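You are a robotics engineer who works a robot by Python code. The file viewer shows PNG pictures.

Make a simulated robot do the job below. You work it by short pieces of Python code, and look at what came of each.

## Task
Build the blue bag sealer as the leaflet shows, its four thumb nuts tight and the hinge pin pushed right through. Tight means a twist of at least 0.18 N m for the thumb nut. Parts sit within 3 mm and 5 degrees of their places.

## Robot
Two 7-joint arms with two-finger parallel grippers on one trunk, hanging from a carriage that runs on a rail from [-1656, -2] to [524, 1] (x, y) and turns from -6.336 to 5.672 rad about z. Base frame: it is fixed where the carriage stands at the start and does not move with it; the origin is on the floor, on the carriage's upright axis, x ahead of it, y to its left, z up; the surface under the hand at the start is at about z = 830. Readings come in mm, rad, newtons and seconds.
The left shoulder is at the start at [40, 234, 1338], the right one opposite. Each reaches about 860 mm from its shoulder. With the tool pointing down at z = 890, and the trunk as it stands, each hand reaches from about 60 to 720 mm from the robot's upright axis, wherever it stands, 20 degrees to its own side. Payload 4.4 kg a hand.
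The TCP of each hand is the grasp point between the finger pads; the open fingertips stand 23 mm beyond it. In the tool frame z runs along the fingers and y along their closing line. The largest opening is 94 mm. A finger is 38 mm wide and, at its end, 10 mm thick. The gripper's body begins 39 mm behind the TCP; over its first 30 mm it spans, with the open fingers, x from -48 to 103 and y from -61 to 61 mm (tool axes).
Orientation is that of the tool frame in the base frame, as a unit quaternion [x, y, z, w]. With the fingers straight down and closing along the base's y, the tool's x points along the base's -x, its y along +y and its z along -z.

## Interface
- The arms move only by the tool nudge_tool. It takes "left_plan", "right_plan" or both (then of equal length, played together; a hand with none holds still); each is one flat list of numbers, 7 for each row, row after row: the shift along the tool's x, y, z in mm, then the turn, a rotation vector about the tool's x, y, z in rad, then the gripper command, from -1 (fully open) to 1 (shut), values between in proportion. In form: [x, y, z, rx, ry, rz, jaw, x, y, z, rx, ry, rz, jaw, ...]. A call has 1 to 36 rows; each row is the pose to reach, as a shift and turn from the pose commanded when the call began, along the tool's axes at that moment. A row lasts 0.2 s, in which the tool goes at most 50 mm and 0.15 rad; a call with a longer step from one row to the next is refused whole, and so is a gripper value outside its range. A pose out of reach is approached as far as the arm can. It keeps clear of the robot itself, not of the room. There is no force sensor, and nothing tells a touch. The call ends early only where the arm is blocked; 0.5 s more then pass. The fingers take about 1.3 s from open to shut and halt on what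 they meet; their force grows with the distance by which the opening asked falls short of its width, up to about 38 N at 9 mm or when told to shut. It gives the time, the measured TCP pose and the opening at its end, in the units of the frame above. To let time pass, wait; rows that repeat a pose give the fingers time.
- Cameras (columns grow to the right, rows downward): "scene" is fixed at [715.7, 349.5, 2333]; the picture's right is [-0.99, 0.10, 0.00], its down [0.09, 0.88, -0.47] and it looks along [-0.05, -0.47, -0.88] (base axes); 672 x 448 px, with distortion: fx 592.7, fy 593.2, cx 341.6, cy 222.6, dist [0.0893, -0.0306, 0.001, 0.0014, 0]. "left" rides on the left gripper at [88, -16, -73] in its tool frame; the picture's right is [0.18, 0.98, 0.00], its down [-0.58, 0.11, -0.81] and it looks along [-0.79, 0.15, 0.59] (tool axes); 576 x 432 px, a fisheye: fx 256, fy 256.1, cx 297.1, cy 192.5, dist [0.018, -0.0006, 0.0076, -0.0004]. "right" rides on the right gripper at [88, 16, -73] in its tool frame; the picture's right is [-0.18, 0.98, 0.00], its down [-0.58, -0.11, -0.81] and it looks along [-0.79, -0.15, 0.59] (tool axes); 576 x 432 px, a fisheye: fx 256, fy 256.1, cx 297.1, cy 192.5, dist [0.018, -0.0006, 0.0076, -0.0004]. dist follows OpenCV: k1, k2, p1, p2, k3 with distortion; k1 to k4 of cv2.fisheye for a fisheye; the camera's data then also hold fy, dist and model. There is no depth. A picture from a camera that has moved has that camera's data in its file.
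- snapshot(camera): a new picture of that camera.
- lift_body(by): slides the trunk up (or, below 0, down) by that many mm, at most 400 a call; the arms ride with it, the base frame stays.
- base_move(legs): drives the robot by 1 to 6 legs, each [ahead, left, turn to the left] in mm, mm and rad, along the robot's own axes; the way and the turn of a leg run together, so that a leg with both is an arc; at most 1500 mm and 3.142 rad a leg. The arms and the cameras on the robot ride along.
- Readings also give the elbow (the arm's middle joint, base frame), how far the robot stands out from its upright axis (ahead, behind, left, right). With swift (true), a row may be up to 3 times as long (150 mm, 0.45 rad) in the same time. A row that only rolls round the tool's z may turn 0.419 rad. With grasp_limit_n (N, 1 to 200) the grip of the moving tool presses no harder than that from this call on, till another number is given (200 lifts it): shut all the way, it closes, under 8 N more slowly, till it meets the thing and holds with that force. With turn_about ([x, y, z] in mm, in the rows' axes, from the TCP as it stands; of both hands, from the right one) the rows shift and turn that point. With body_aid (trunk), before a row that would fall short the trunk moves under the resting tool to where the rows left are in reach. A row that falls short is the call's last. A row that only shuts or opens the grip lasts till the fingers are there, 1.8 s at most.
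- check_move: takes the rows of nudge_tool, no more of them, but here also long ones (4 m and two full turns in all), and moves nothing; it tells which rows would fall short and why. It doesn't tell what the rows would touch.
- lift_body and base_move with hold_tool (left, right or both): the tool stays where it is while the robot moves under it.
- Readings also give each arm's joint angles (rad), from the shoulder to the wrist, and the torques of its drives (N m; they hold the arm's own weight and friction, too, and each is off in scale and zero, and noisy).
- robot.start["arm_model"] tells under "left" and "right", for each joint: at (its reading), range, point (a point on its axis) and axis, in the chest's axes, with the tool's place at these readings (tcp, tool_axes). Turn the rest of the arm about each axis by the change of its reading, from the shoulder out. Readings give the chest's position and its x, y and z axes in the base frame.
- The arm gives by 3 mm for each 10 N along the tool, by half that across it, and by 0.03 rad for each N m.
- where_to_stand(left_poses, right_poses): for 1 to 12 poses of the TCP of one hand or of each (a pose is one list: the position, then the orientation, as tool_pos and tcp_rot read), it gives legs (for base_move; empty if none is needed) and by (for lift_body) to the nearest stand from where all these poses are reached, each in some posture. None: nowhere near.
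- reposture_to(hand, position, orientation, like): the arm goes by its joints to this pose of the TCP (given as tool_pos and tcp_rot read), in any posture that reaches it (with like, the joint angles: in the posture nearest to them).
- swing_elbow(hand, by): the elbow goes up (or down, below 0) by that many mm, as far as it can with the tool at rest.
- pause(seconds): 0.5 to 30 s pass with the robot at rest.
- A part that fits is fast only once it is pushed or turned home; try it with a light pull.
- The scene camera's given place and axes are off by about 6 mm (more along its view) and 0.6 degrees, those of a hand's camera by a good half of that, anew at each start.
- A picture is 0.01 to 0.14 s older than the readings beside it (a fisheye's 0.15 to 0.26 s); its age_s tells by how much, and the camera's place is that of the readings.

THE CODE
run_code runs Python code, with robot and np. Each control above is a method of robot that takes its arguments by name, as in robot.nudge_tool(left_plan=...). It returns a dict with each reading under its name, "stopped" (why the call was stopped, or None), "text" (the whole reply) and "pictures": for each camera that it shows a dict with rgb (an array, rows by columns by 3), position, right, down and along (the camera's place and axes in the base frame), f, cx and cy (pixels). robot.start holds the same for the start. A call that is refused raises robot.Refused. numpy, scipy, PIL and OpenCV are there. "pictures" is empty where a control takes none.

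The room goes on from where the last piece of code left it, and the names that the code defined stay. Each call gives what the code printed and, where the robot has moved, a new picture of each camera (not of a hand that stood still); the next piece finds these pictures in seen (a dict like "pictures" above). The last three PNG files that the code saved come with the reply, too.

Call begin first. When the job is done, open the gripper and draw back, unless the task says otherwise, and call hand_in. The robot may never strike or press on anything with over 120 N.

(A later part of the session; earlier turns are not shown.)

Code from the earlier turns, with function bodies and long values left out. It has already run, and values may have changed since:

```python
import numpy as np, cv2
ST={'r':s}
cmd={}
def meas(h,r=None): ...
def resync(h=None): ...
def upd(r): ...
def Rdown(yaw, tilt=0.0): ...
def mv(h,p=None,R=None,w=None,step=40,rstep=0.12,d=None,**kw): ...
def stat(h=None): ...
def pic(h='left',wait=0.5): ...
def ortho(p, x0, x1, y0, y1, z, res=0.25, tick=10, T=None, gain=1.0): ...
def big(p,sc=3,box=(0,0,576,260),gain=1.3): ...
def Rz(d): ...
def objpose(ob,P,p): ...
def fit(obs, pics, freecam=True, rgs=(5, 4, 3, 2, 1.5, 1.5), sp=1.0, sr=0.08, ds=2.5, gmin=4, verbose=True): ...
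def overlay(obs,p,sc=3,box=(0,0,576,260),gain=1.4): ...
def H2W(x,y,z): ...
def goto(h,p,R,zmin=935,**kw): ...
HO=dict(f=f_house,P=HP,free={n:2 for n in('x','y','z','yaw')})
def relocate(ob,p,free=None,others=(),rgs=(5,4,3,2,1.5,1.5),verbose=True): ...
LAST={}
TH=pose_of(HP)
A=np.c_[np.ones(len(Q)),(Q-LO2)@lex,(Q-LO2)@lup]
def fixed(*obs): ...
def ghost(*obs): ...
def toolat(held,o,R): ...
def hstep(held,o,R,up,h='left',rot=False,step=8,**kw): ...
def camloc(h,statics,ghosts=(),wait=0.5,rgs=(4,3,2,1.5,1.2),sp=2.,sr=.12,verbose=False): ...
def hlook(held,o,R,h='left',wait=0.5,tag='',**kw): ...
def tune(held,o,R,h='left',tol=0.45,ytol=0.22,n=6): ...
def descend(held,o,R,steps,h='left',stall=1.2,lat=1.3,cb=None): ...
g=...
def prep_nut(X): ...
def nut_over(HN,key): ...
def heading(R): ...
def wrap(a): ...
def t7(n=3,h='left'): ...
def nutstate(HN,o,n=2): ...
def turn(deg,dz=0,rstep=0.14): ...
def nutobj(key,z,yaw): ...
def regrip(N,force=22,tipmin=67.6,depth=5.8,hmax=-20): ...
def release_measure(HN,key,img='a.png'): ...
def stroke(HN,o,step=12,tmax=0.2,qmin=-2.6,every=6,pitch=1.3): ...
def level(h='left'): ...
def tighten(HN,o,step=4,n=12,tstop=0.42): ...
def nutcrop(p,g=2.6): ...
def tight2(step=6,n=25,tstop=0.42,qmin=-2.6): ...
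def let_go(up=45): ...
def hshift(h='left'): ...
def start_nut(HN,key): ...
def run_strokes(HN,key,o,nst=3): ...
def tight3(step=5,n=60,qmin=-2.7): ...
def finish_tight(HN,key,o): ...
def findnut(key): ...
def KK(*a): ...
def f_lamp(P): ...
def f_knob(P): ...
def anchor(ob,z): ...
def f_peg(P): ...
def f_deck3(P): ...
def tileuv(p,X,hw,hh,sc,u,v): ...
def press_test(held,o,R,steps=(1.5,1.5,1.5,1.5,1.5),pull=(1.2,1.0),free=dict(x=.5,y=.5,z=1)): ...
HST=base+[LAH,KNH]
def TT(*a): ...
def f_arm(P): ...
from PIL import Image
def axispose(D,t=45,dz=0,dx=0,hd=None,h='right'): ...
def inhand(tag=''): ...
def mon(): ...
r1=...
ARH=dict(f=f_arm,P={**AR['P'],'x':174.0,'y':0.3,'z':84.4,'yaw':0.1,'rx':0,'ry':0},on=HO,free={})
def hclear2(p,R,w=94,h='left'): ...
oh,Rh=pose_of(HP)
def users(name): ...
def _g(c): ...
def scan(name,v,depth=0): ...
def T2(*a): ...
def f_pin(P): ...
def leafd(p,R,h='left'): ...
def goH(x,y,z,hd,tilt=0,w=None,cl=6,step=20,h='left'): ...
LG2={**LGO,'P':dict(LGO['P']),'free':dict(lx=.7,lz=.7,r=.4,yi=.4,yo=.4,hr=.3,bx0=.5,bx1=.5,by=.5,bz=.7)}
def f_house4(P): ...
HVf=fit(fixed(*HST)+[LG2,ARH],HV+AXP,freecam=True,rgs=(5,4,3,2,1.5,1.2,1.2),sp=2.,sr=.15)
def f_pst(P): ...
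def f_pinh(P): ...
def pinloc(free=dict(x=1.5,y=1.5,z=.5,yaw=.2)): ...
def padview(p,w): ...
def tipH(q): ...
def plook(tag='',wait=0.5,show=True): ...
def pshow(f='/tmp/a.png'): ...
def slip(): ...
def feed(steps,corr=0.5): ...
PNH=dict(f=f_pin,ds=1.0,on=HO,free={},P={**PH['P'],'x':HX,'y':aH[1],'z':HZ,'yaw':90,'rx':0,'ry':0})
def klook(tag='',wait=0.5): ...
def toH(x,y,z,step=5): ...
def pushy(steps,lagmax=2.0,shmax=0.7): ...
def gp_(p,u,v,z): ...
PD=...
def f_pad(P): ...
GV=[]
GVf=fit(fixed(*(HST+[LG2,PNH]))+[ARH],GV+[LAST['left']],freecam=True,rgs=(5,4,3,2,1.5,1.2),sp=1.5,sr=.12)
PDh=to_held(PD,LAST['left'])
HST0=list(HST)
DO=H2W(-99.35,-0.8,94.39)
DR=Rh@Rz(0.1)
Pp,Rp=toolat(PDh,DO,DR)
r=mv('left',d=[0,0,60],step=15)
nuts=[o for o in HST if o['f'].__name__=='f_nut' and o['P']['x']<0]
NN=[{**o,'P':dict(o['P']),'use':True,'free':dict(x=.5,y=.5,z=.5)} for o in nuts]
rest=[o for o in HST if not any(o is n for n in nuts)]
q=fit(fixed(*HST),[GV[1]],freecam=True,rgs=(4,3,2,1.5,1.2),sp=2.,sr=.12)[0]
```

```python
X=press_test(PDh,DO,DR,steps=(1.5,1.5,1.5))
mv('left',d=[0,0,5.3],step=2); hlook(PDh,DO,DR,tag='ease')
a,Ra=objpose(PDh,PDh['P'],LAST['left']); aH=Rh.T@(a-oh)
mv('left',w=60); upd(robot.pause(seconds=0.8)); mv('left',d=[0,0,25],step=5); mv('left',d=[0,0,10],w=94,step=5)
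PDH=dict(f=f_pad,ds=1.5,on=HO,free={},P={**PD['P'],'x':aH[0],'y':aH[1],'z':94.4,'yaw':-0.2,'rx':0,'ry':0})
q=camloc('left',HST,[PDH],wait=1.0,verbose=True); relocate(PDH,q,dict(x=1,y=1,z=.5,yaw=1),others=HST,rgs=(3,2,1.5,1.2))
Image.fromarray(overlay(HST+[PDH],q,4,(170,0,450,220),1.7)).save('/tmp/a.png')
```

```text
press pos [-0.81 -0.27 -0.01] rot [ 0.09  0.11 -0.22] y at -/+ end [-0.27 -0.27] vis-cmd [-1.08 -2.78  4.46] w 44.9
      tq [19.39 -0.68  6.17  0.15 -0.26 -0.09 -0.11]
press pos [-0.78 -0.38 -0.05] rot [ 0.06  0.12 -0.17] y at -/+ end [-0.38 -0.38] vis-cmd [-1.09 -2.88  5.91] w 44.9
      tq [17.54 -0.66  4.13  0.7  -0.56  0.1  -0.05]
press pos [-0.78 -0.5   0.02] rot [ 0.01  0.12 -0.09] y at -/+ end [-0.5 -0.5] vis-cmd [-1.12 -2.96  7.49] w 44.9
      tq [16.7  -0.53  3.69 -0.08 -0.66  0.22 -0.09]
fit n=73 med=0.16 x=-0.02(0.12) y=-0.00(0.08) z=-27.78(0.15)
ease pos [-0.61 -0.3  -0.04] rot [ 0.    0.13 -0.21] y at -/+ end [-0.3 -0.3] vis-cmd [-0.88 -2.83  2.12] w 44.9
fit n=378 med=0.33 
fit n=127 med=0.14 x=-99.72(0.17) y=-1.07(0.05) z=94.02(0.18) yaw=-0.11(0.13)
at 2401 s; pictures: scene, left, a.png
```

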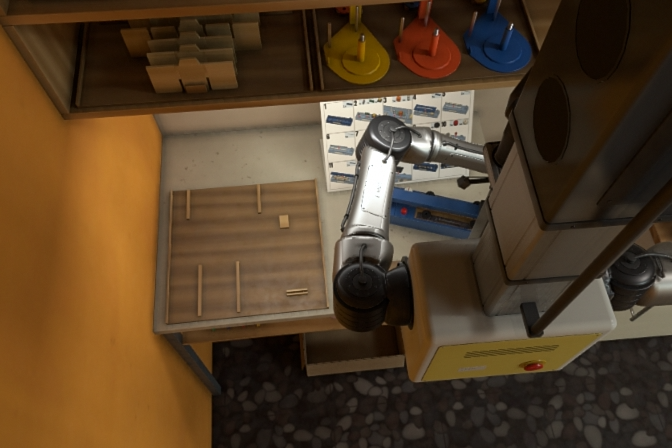

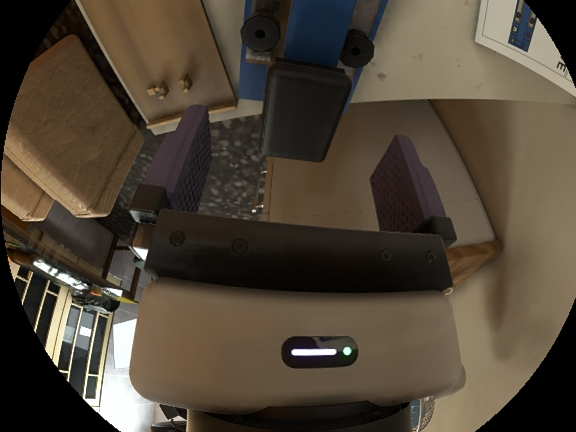

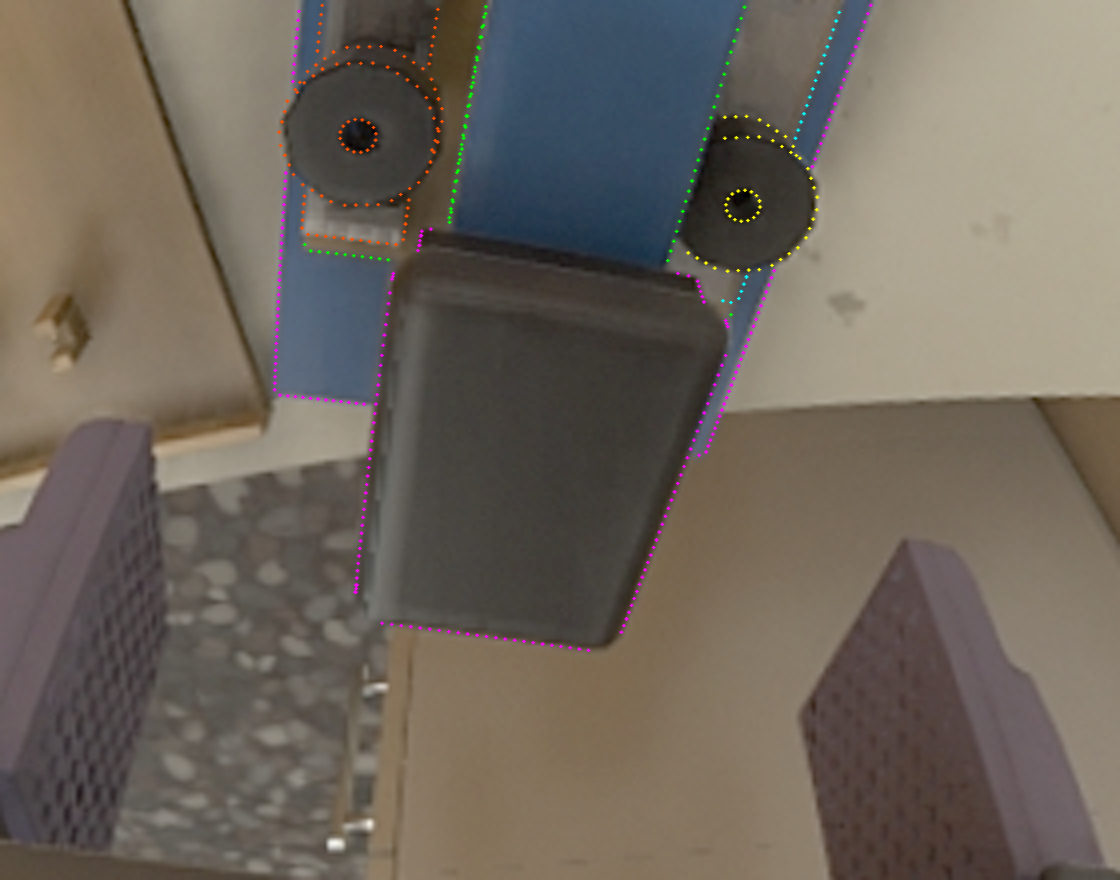

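```python
HST.append(PDH)
FV=[]
goH(-60,30,185,-150,0)
for v in ((-85,95,150,-90,-20),(-85,88,112,-90,-42),(40,88,112,-90,-42),(130,88,112,-90,-42)):
    try:
        goH(*v); FV.append(camloc('left',HST,wait=0.8,verbose=True)); print(v,Rh.T@(FV[-1]['position']-oh))
    except AssertionError as ex: print(v,'skip',str(ex)[:200])
def up(p,box,sc,gain=1.8): return np.ascontiguousarray(big(p,sc,box,gain)[::-1,::-1])
Image.fromarray(up(FV[1],(100,20,480,220),4)).save('/tmp/a.png')
if len(FV)>2: Image.fromarray(up(FV[2],(40,20,540,220),3)).save('/tmp/b.png')
if len(FV)>3: Image.fromarray(up(FV[3],(100,20,480,220),4)).save('/tmp/c.png')
```

```text
fit n=1740 med=0.28 
(-85, 95, 150, -90, -20) [-101.65  203.37  193.06]
fit n=1690 med=0.38 
(-85, 88, 112, -90, -42) [-101.08  205.49  109.46]
fit n=1518 med=0.37 
(40, 88, 112, -90, -42) [ 23.97 203.56 108.94]
fit n=1767 med=0.39 
(130, 88, 112, -90, -42) [112.5  204.58 107.87]
at 2412 s; pictures: scene, left, a.png, b.png, c.png
```

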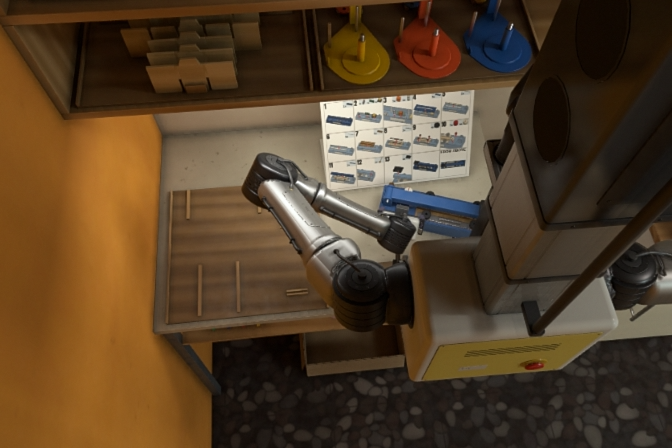

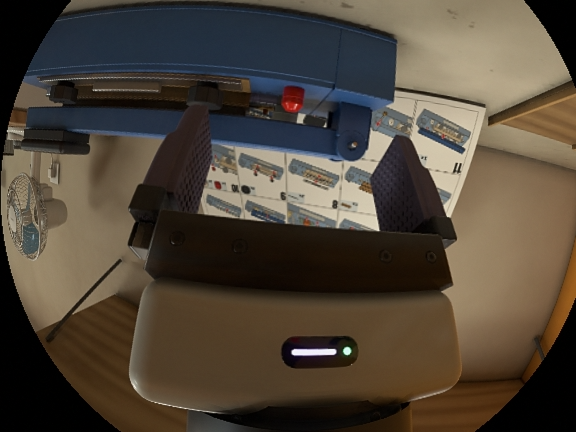

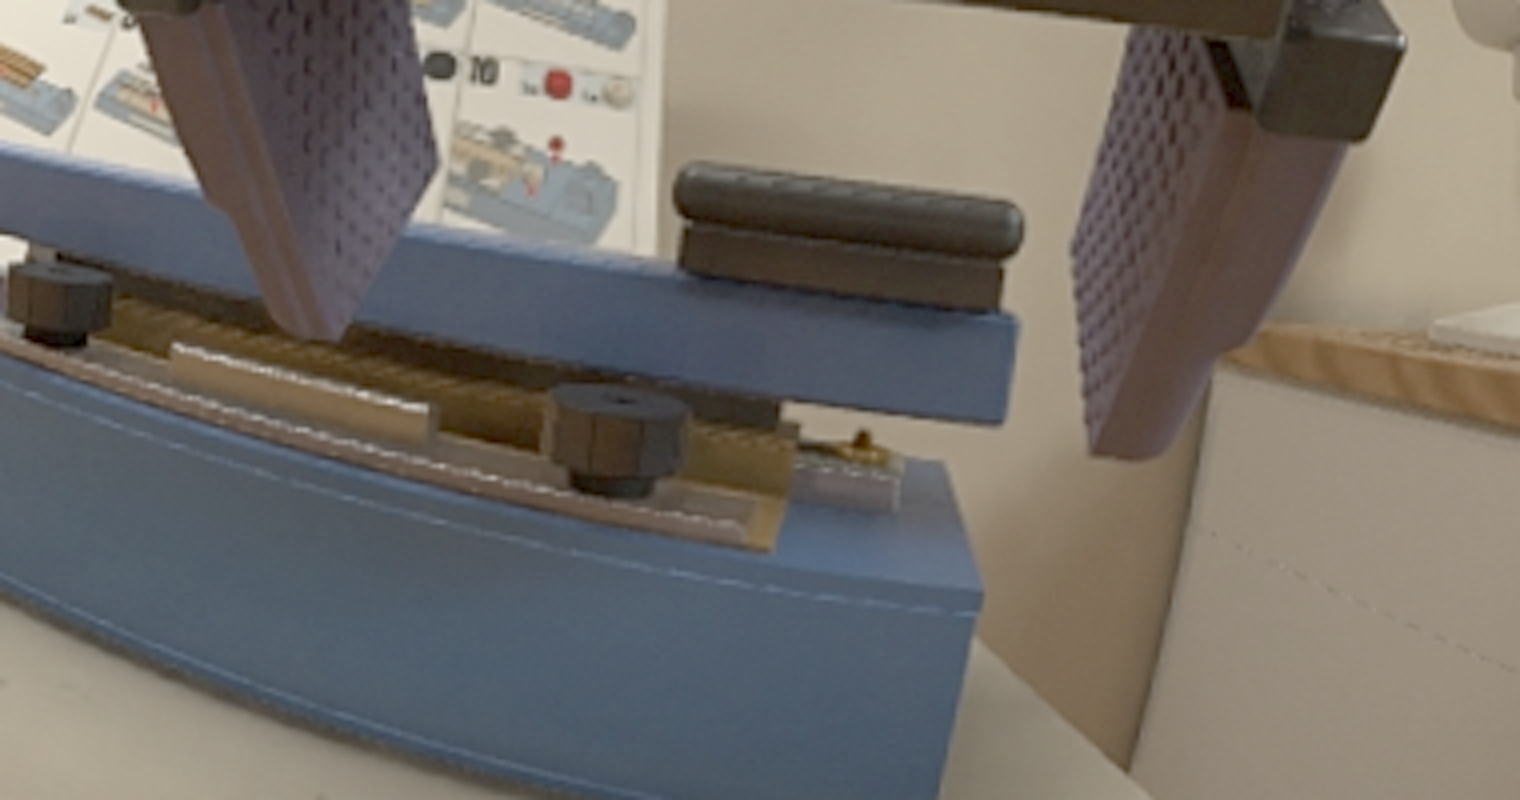

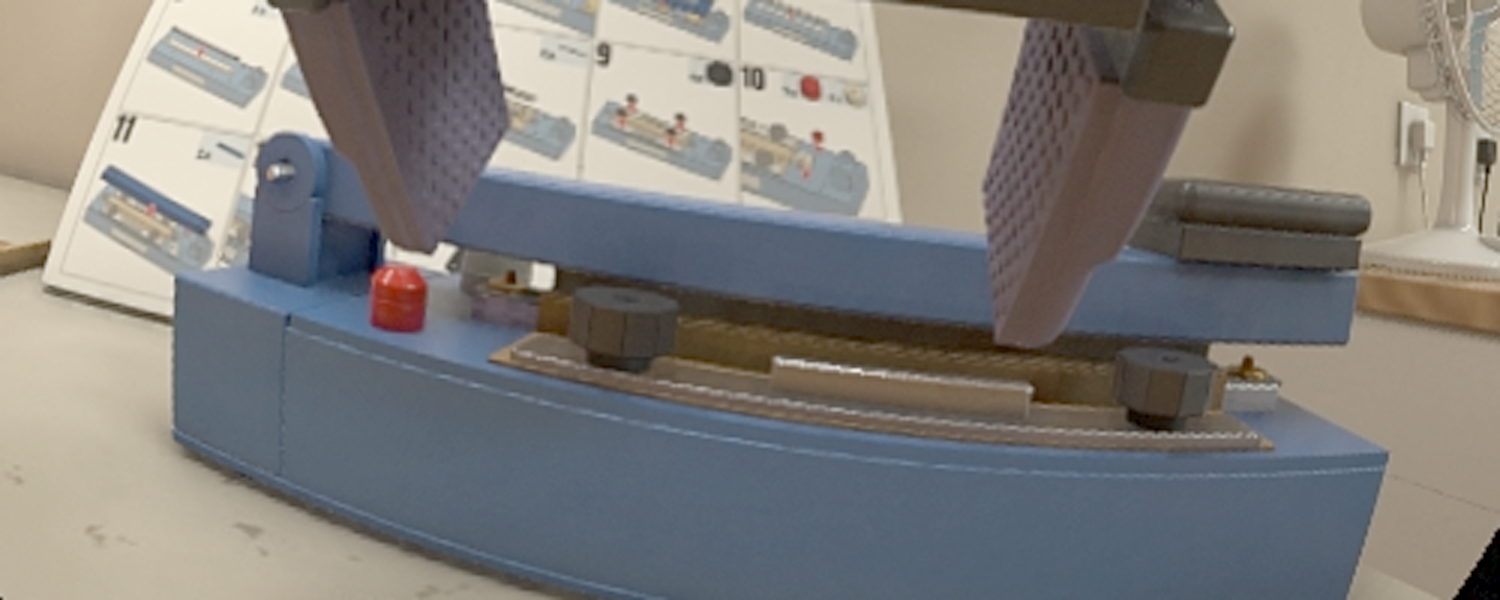

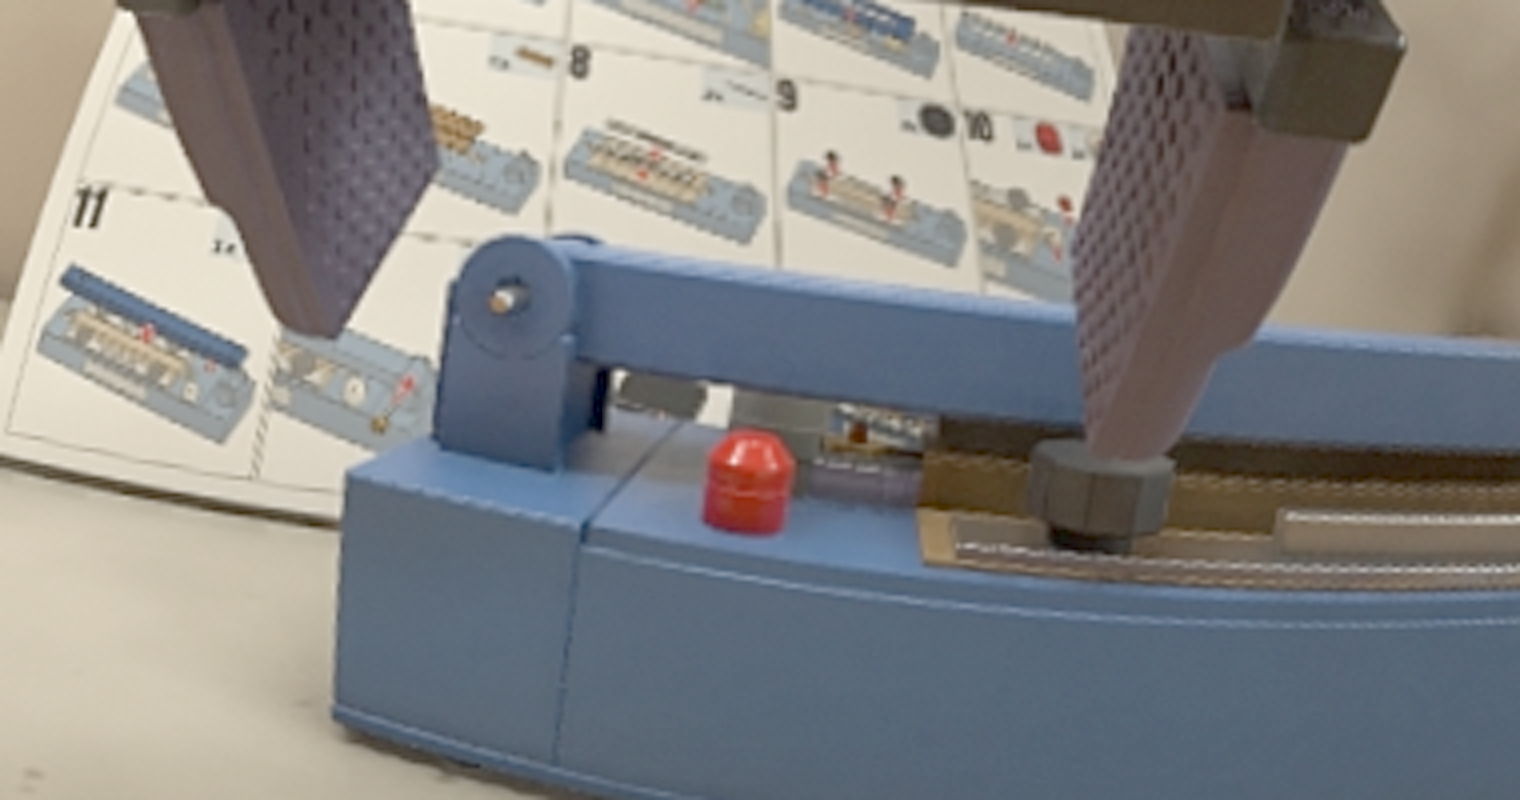

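```python
goH(130,88,150,-90,-30); goH(120,20,175,-120,0); goH(135,-40,140,-180,0)
t1=camloc('left',HST,wait=0.8)
X=dict(PNH,P=dict(PNH['P'])); relocate(X,t1,dict(y=1,x=.3,z=.3),others=[o for o in HST if o is not PNH],rgs=(3,2,1.5))
goH(40,-25,160,-180,0); t2=camloc('left',HST,wait=0.8)
goH(-70,-15,160,-180,0); t3=camloc('left',HST,wait=0.8)
goH(20,-40,260,-90,12); t4=camloc('left',HST,wait=0.8)
TH=(oh,Rh)
row=[ortho(t1,105,145,-51,-11,69.3,res=0.12,T=TH,gain=1.6,tick=0)]
def nutv(p,x,y): return ortho(p,x-20,x+20,y-20,y+20,72,res=0.12,T=TH,gain=2.2,tick=0)
r1=np.hstack([row[0],nutv(HVf[3],64.7,-30.5),nutv(GVf[1],-64.7,-30.5),nutv(GVf[1],-64.7,31)])
r2=np.hstack([ortho(t1,154,194,-40,0,84,res=0.12,T=TH,gain=1.6,tick=0),nutv(t1,64.7,-30.5),nutv(t3,-64.7,-30.5),nutv(t3,-64.7,31)])
Image.fromarray(np.vstack([r1,r2])).save('/tmp/a.png')
Image.fromarray(np.ascontiguousarray(big(t4,3,(40,0,540,220),1.6)[::-1,::-1])).save('/tmp/b.png')
```

```text
fit n=67 med=0.36 y=-21.77(0.06) x=174.27(0.12) z=83.74(0.22)
STOPPED: stopped in row 14 (left hand): the arm was blocked; the commanded pose is now the measured one
time_s: 2427.1
left_tool_pos: [313.5, -451.2, 1075.0]
left_tcp_rot: [0.868, 0.487, 0.078, -0.058]
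left_width: 94.0
left_joint angles: [1.717, 0.003, -1.974, 1.513, 1.929, -1.288, 0.846]
left_joint torques: [24.41, 1.68, 8.81, -0.52, 0.23, -0.06, -0.01]
left_elbow: [598.9, -412.8, 1354.0]
right_tool_pos: [9.9, -296.2, 1075.4]
right_tcp_rot: [0.64, 0.768, -0.016, 0.021]
right_width: 93.6
right_joint angles: [1.201, 1.59, -1.484, 2.442, -1.817, 1.339, -2.454]
right_joint torques: [6.82, 4.81, 6.87, 1.21, -0.01, -0.01, 0.08]
right_elbow: [-214.5, -54.6, 1301.6]
left joints allow a turn about the t
Traceback (most recent call last):
  File "code256", line 6, in <module>
    goH(20,-40,260,-90,12); t4=camloc('left',HST,wait=0.8)
    ~~~^^^^^^^^^^^^^^^^^^^
  File "code216", line 8, in goH
    r=mv(h,p,R,w=w,step=step); assert not r['stopped']
                                      ^^^^^^^^^^^^^^^^
AssertionError
at 2427 s; pictures: scene, left
```

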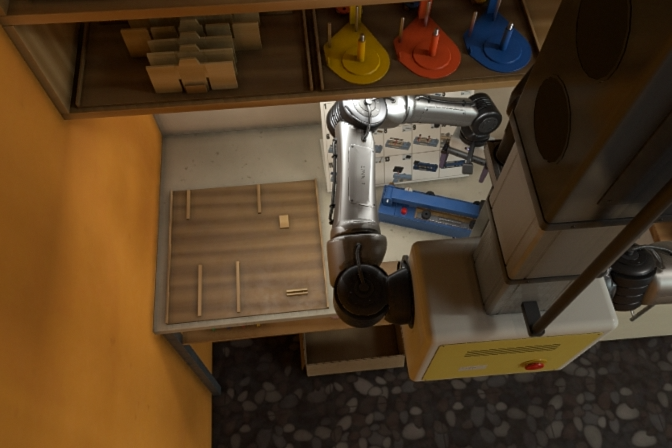

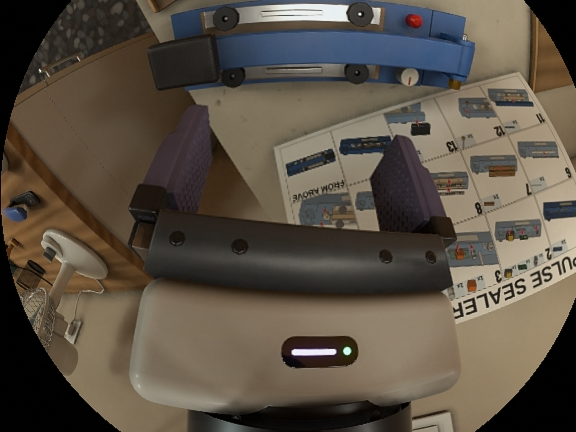

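```python
print(ST['r']['text'][-900:])
t4=pic('left',0.3)
print(cmd['left'][0],meas('left')[0])
upd(robot.swing_elbow(hand='left',by=-110)); stat('left')
r=mv('left',d=[30,40,-45],step=10); print(r['stopped']); stat('left')
now=robot.snapshot(camera='scene')['pictures']['scene']['rgb']; st_=robot.start['pictures']['scene']['rgb']
A=cv2.resize(st_[0:125,40:560],None,fx=2.8,fy=2.8,interpolation=cv2.INTER_CUBIC); B=cv2.resize(now[0:125,40:560],None,fx=2.8,fy=2.8,interpolation=cv2.INTER_CUBIC)
g=lambda im:(255*(im/255.)**(1/1.6)).astype(np.uint8)
Dm=np.clip(np.abs(cv2.GaussianBlur(A,(0,0),2).astype(int)-cv2.GaussianBlur(B,(0,0),2))*6,0,255).astype(np.uint8)
Image.fromarray(np.vstack([g(A),g(B),Dm])).save('/tmp/a.png')
```

```text
68, 0.487, 0.078, -0.058]
left_width: 94.0
left_joint angles: [1.717, 0.003, -1.974, 1.513, 1.929, -1.288, 0.846]
left_joint torques: [24.41, 1.68, 8.81, -0.52, 0.23, -0.06, -0.01]
left_elbow: [598.9, -412.8, 1354.0]
right_tool_pos: [9.9, -296.2, 1075.4]
right_tcp_rot: [0.64, 0.768, -0.016, 0.021]
right_width: 93.6
right_joint angles: [1.201, 1.59, -1.484, 2.442, -1.817, 1.339, -2.454]
right_joint torques: [6.82, 4.81, 6.87, 1.21, -0.01, -0.01, 0.08]
right_elbow: [-214.5, -54.6, 1301.6]
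left joints allow a turn about the tool's z of: [3.84, -2.618]
trunk travel left (down, up): [-447.0, 323.0]
robot x, y, heading: [392.8, 2.6, -1.576]
stands out: [532.0, 94.0, 301.0, 680.0]
chest position: [395.4, 0.5, 1309.8]
chest axes: [[-0.0094, -1.0, 0.0002], [1.0, -0.0094, 0.0001], [-0.0001, 0.0002, 1.0]]
stopped in row 14 (left hand): the arm was blocked; the commanded pose is now the measured one
Traceback (most recent call last):
  File "code257", line 2, in <module>
    t4=pic('left',0.3)
  File "code16", line 12, in pic
    if wait: upd(robot.pause(seconds=wait))
                 ~~~~~~~~~~~^^^^^^^^^^^^^^
Refused: 0.3 is not a number from 0.5 to 30
at 2427 s; pictures: none, as the robot has not moved
```

```python
t4=pic('left',0.5)
print(cmd['left'][0],meas('left')[0])
upd(robot.swing_elbow(hand='left',by=-110)); stat('left')
r=mv('left',d=[30,40,-45],step=10); print(r['stopped']); stat('left')
now=robot.snapshot(camera='scene')['pictures']['scene']['rgb']; st_=robot.start['pictures']['scene']['rgb']
A=cv2.resize(st_[0:125,40:560],None,fx=2.8,fy=2.8,interpolation=cv2.INTER_CUBIC); B=cv2.resize(now[0:125,40:560],None,fx=2.8,fy=2.8,interpolation=cv2.INTER_CUBIC)
gam=lambda im:(255*(im/255.)**(1/1.6)).astype(np.uint8)
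Dm=np.clip(np.abs(cv2.GaussianBlur(A,(0,0),2).astype(int)-cv2.GaussianBlur(B,(0,0),2))*6,0,255).astype(np.uint8)
Image.fromarray(np.vstack([gam(A),gam(B),Dm])).save('/tmp/a.png')
TH=(oh,Rh)
def nutv(p,x,y): return ortho(p,x-20,x+20,y-20,y+20,72,res=0.12,T=TH,gain=2.2,tick=0)
r1=np.hstack([ortho(t1,105,145,-51,-11,69.3,res=0.12,T=TH,gain=1.6,tick=0),nutv(HVf[3],64.7,-30.5),nutv(GVf[1],-64.7,-30.5),nutv(GVf[1],-64.7,31)])
r2=np.hstack([ortho(t1,154,194,-40,0,84,res=0.12,T=TH,gain=1.6,tick=0),nutv(t1,64.7,-30.5),nutv(t3,-64.7,-30.5),nutv(t3,-64.7,31)])
Image.fromarray(np.vstack([r1,r2])).save('/tmp/b.png')
Image.fromarray(np.ascontiguousarray(big(t4,3,(90,0,560,200),1.6)[::-1,::-1])).save('/tmp/c.png')
```

```text
[ 313.5 -451.2 1075. ] [ 313.4 -451.4 1074.8]
left p [ 313.2 -451.7 1074.9] dp [-0.3 -0.5 -0.1] drot(deg,base) [0. 0. 0.] w 94.0 q [1.4, 0.07, -1.58, 1.51, 1.57, -1.64, 0.91] elb [617.6, -413.0, 1249.7]
None
left p [ 343.5 -410.7 1031.4] dp [0.  0.5 1.4] drot(deg,base) [0. 0. 0.] w 94.0 q [1.32, 0.16, -1.63, 1.69, 1.5, -1.59, 1.0] elb [655.0, -404.6, 1222.0]
at 2431 s; pictures: scene, left, a.png, b.png, c.png
```

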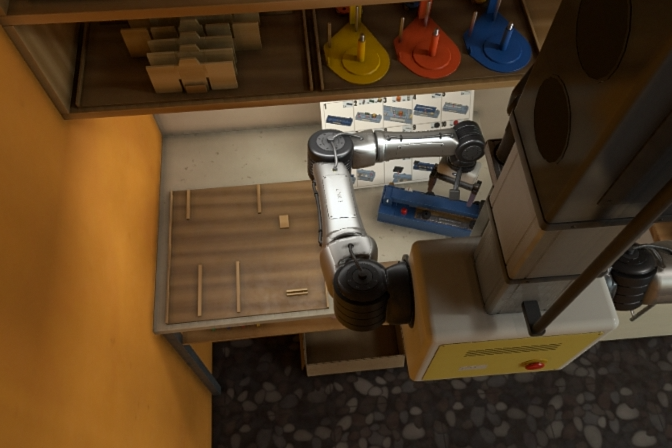

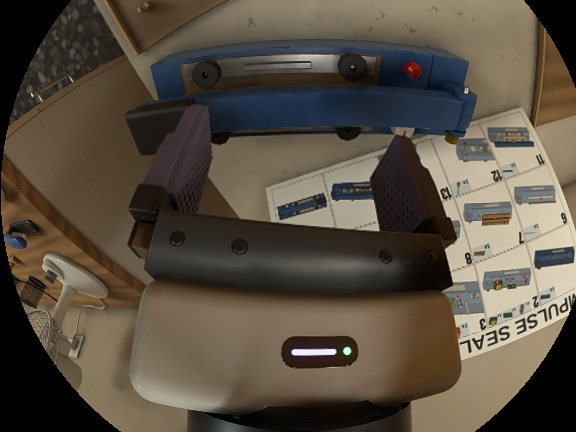

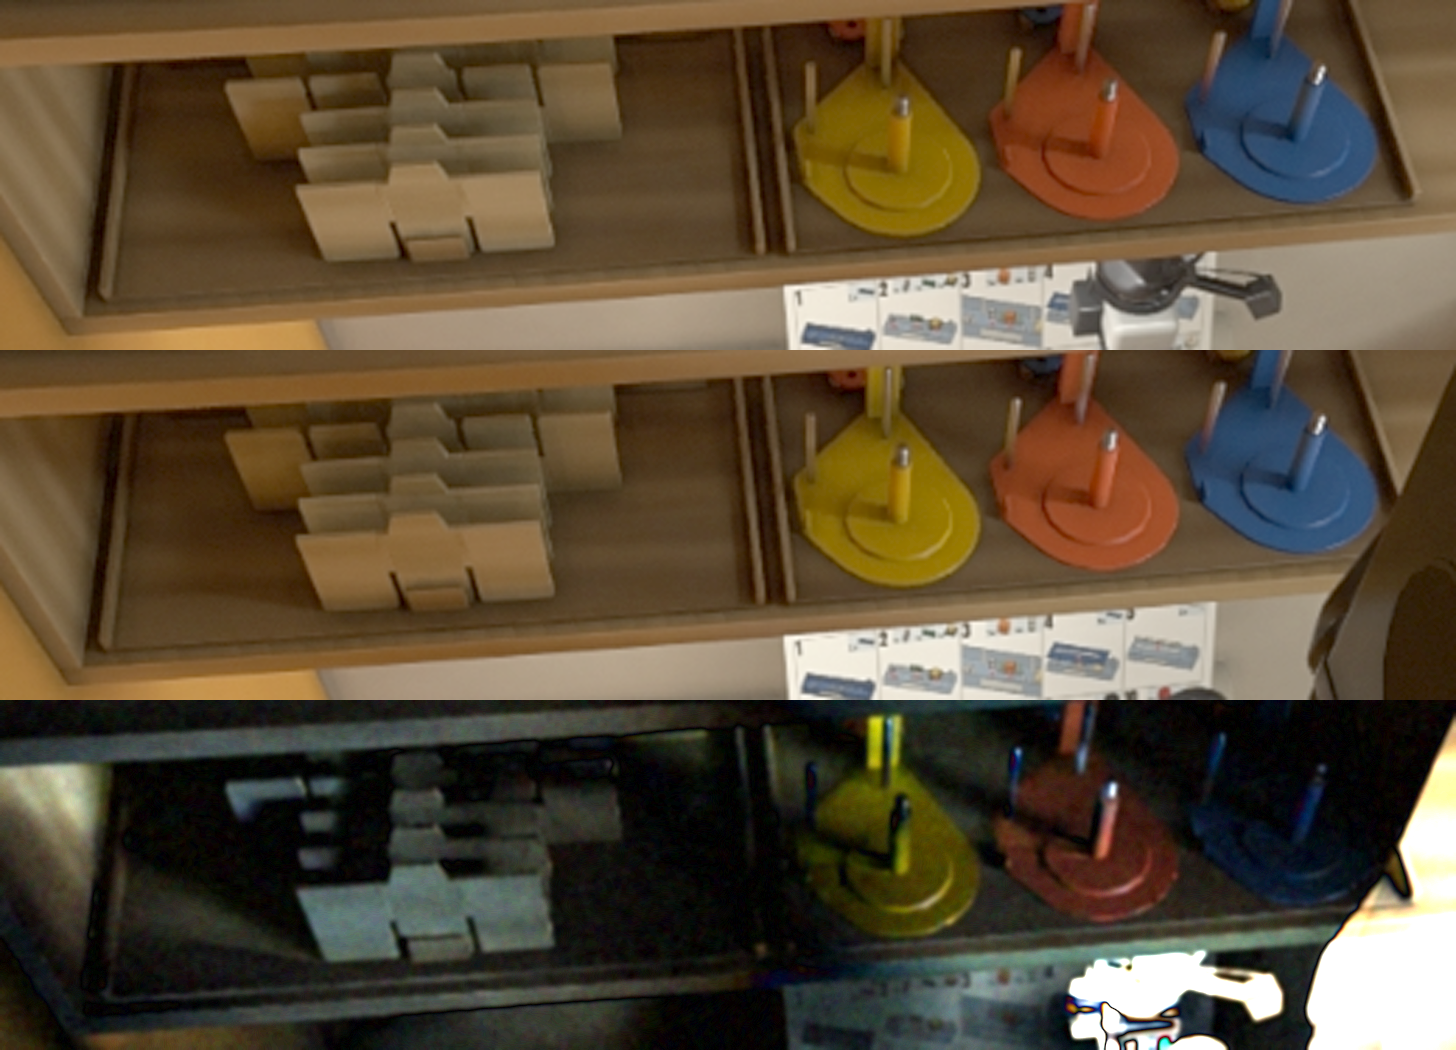

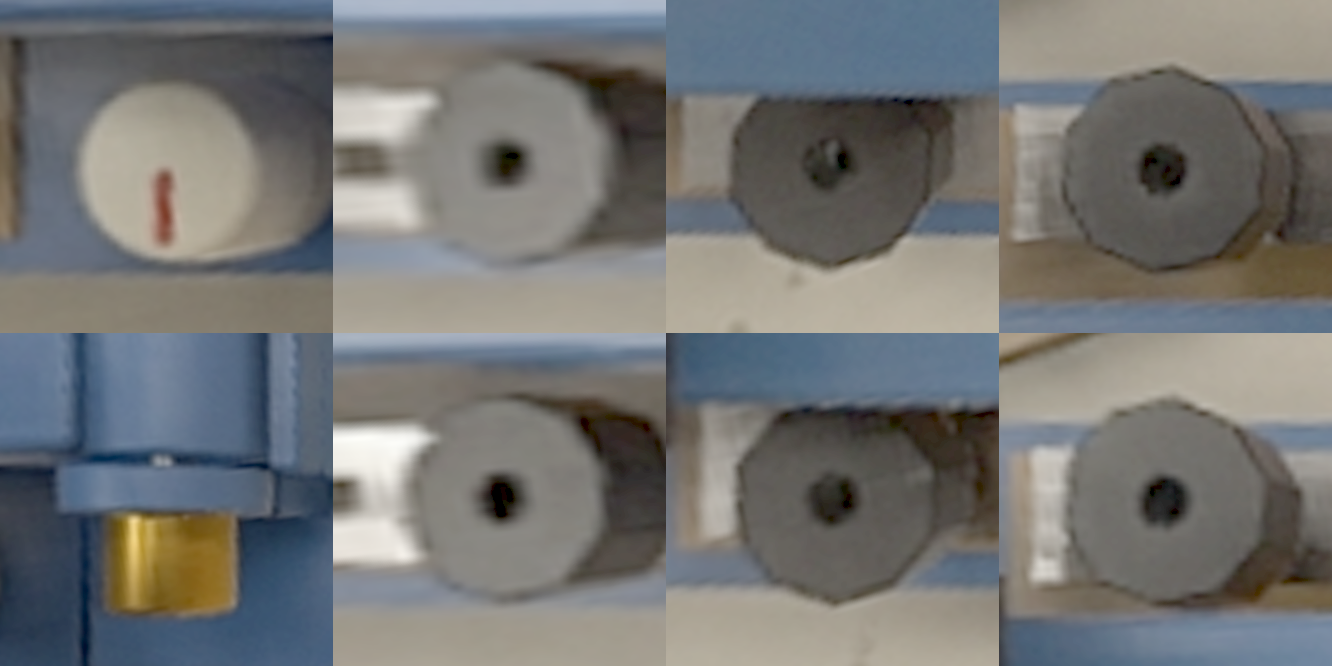

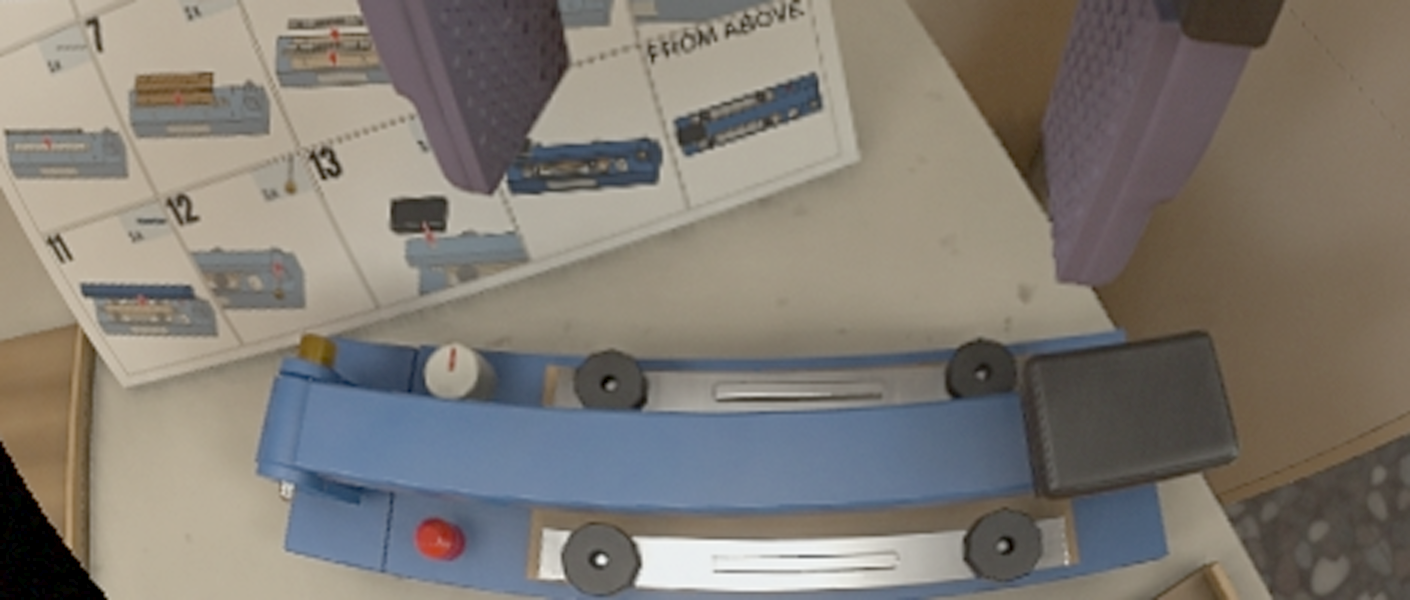

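```python
assert goto('left',(640,-370,1000),Rdown(-150))
upd(robot.pause(seconds=2)); stat('left'); stat('right')
s_=robot.snapshot(camera='scene')['pictures']['scene']['rgb']
Image.fromarray(gam(cv2.resize(s_[80:340,150:530],None,fx=3.6,fy=3.6,interpolation=cv2.INTER_CUBIC))).save('/tmp/a.png')
```

```text
left p [ 639.5 -370.7 1000.2] dp [-0.5 -0.7  0.2] drot(deg,base) [-0.11 -0.03  0.02] w 94.0 q [1.32, 1.03, -1.77, 2.25, 1.2, -1.34, 0.24] elb [932.3, -255.0, 1248.3]
right p [   9.8 -296.  1075.6] dp [-0.2 -1.   0.6] drot(deg,base) [ 0.   -0.13  0.39] w 93.6 q [1.19, 1.59, -1.47, 2.44, -1.81, 1.34, -2.45] elb [-214.9, -58.7, 1302.6]
at 2435 s; pictures: scene, left, a.png
```

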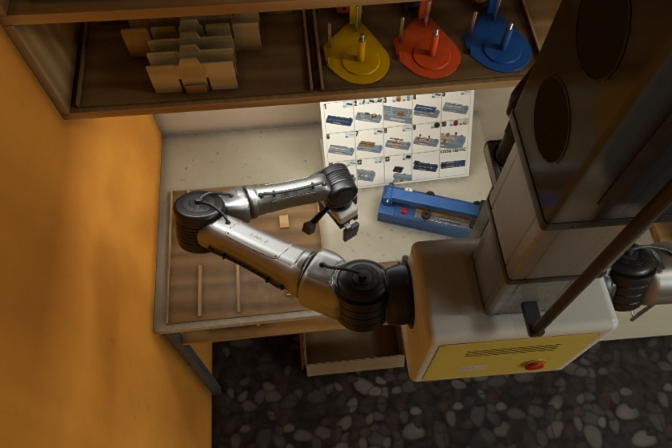

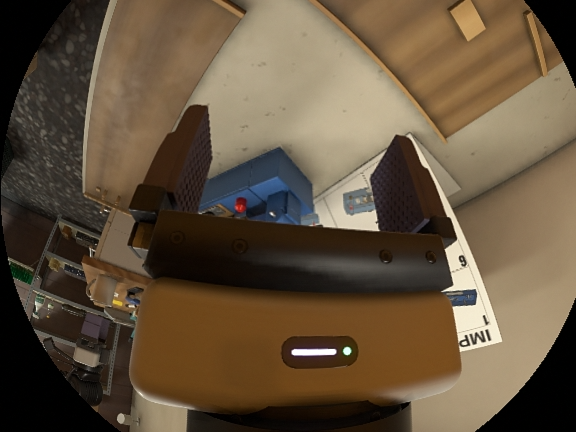

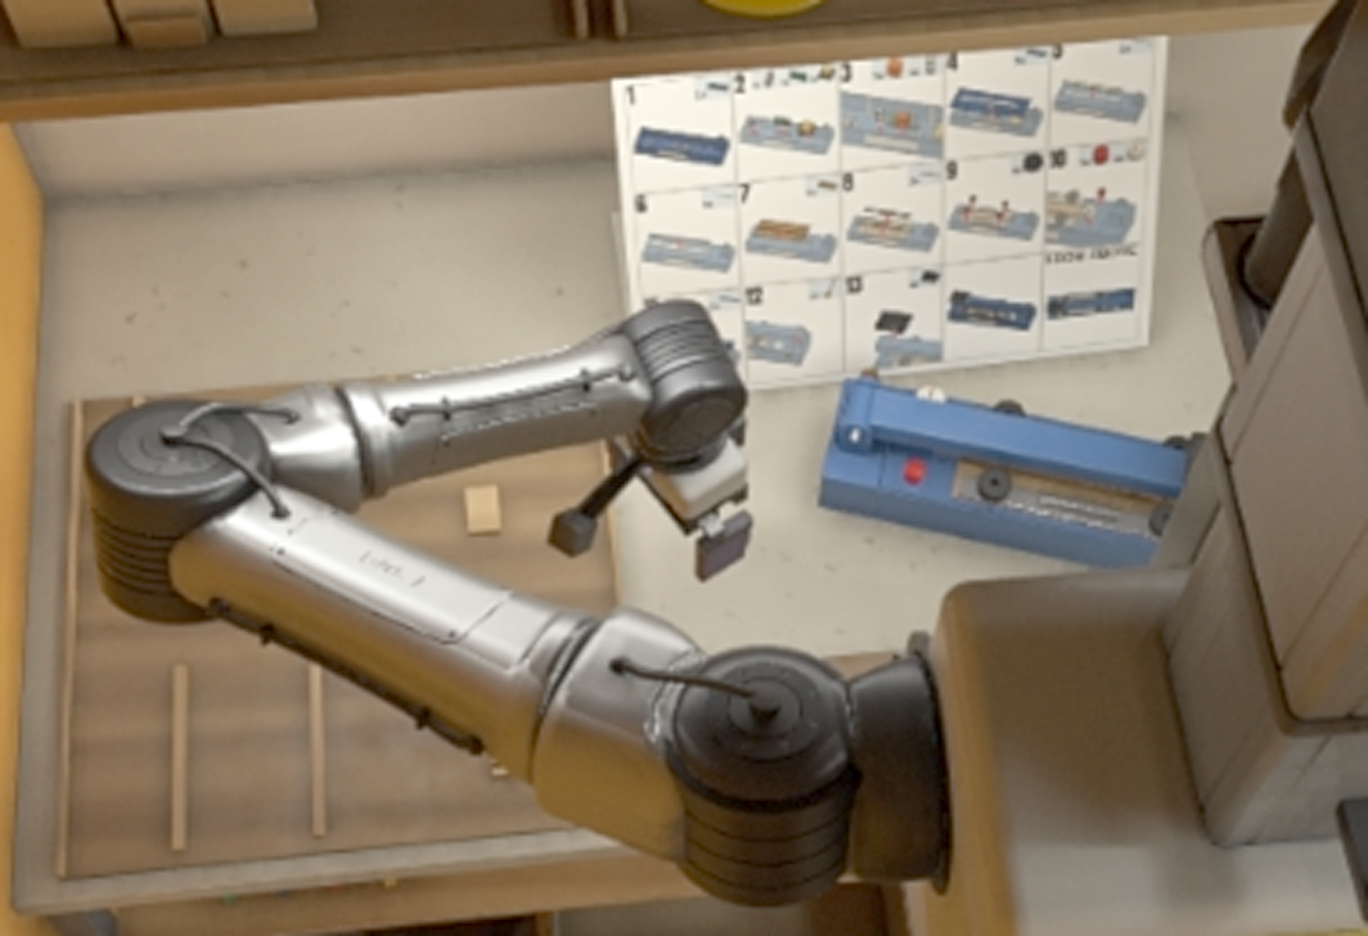

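Request:
hand_in()

```text
Handed in.
```

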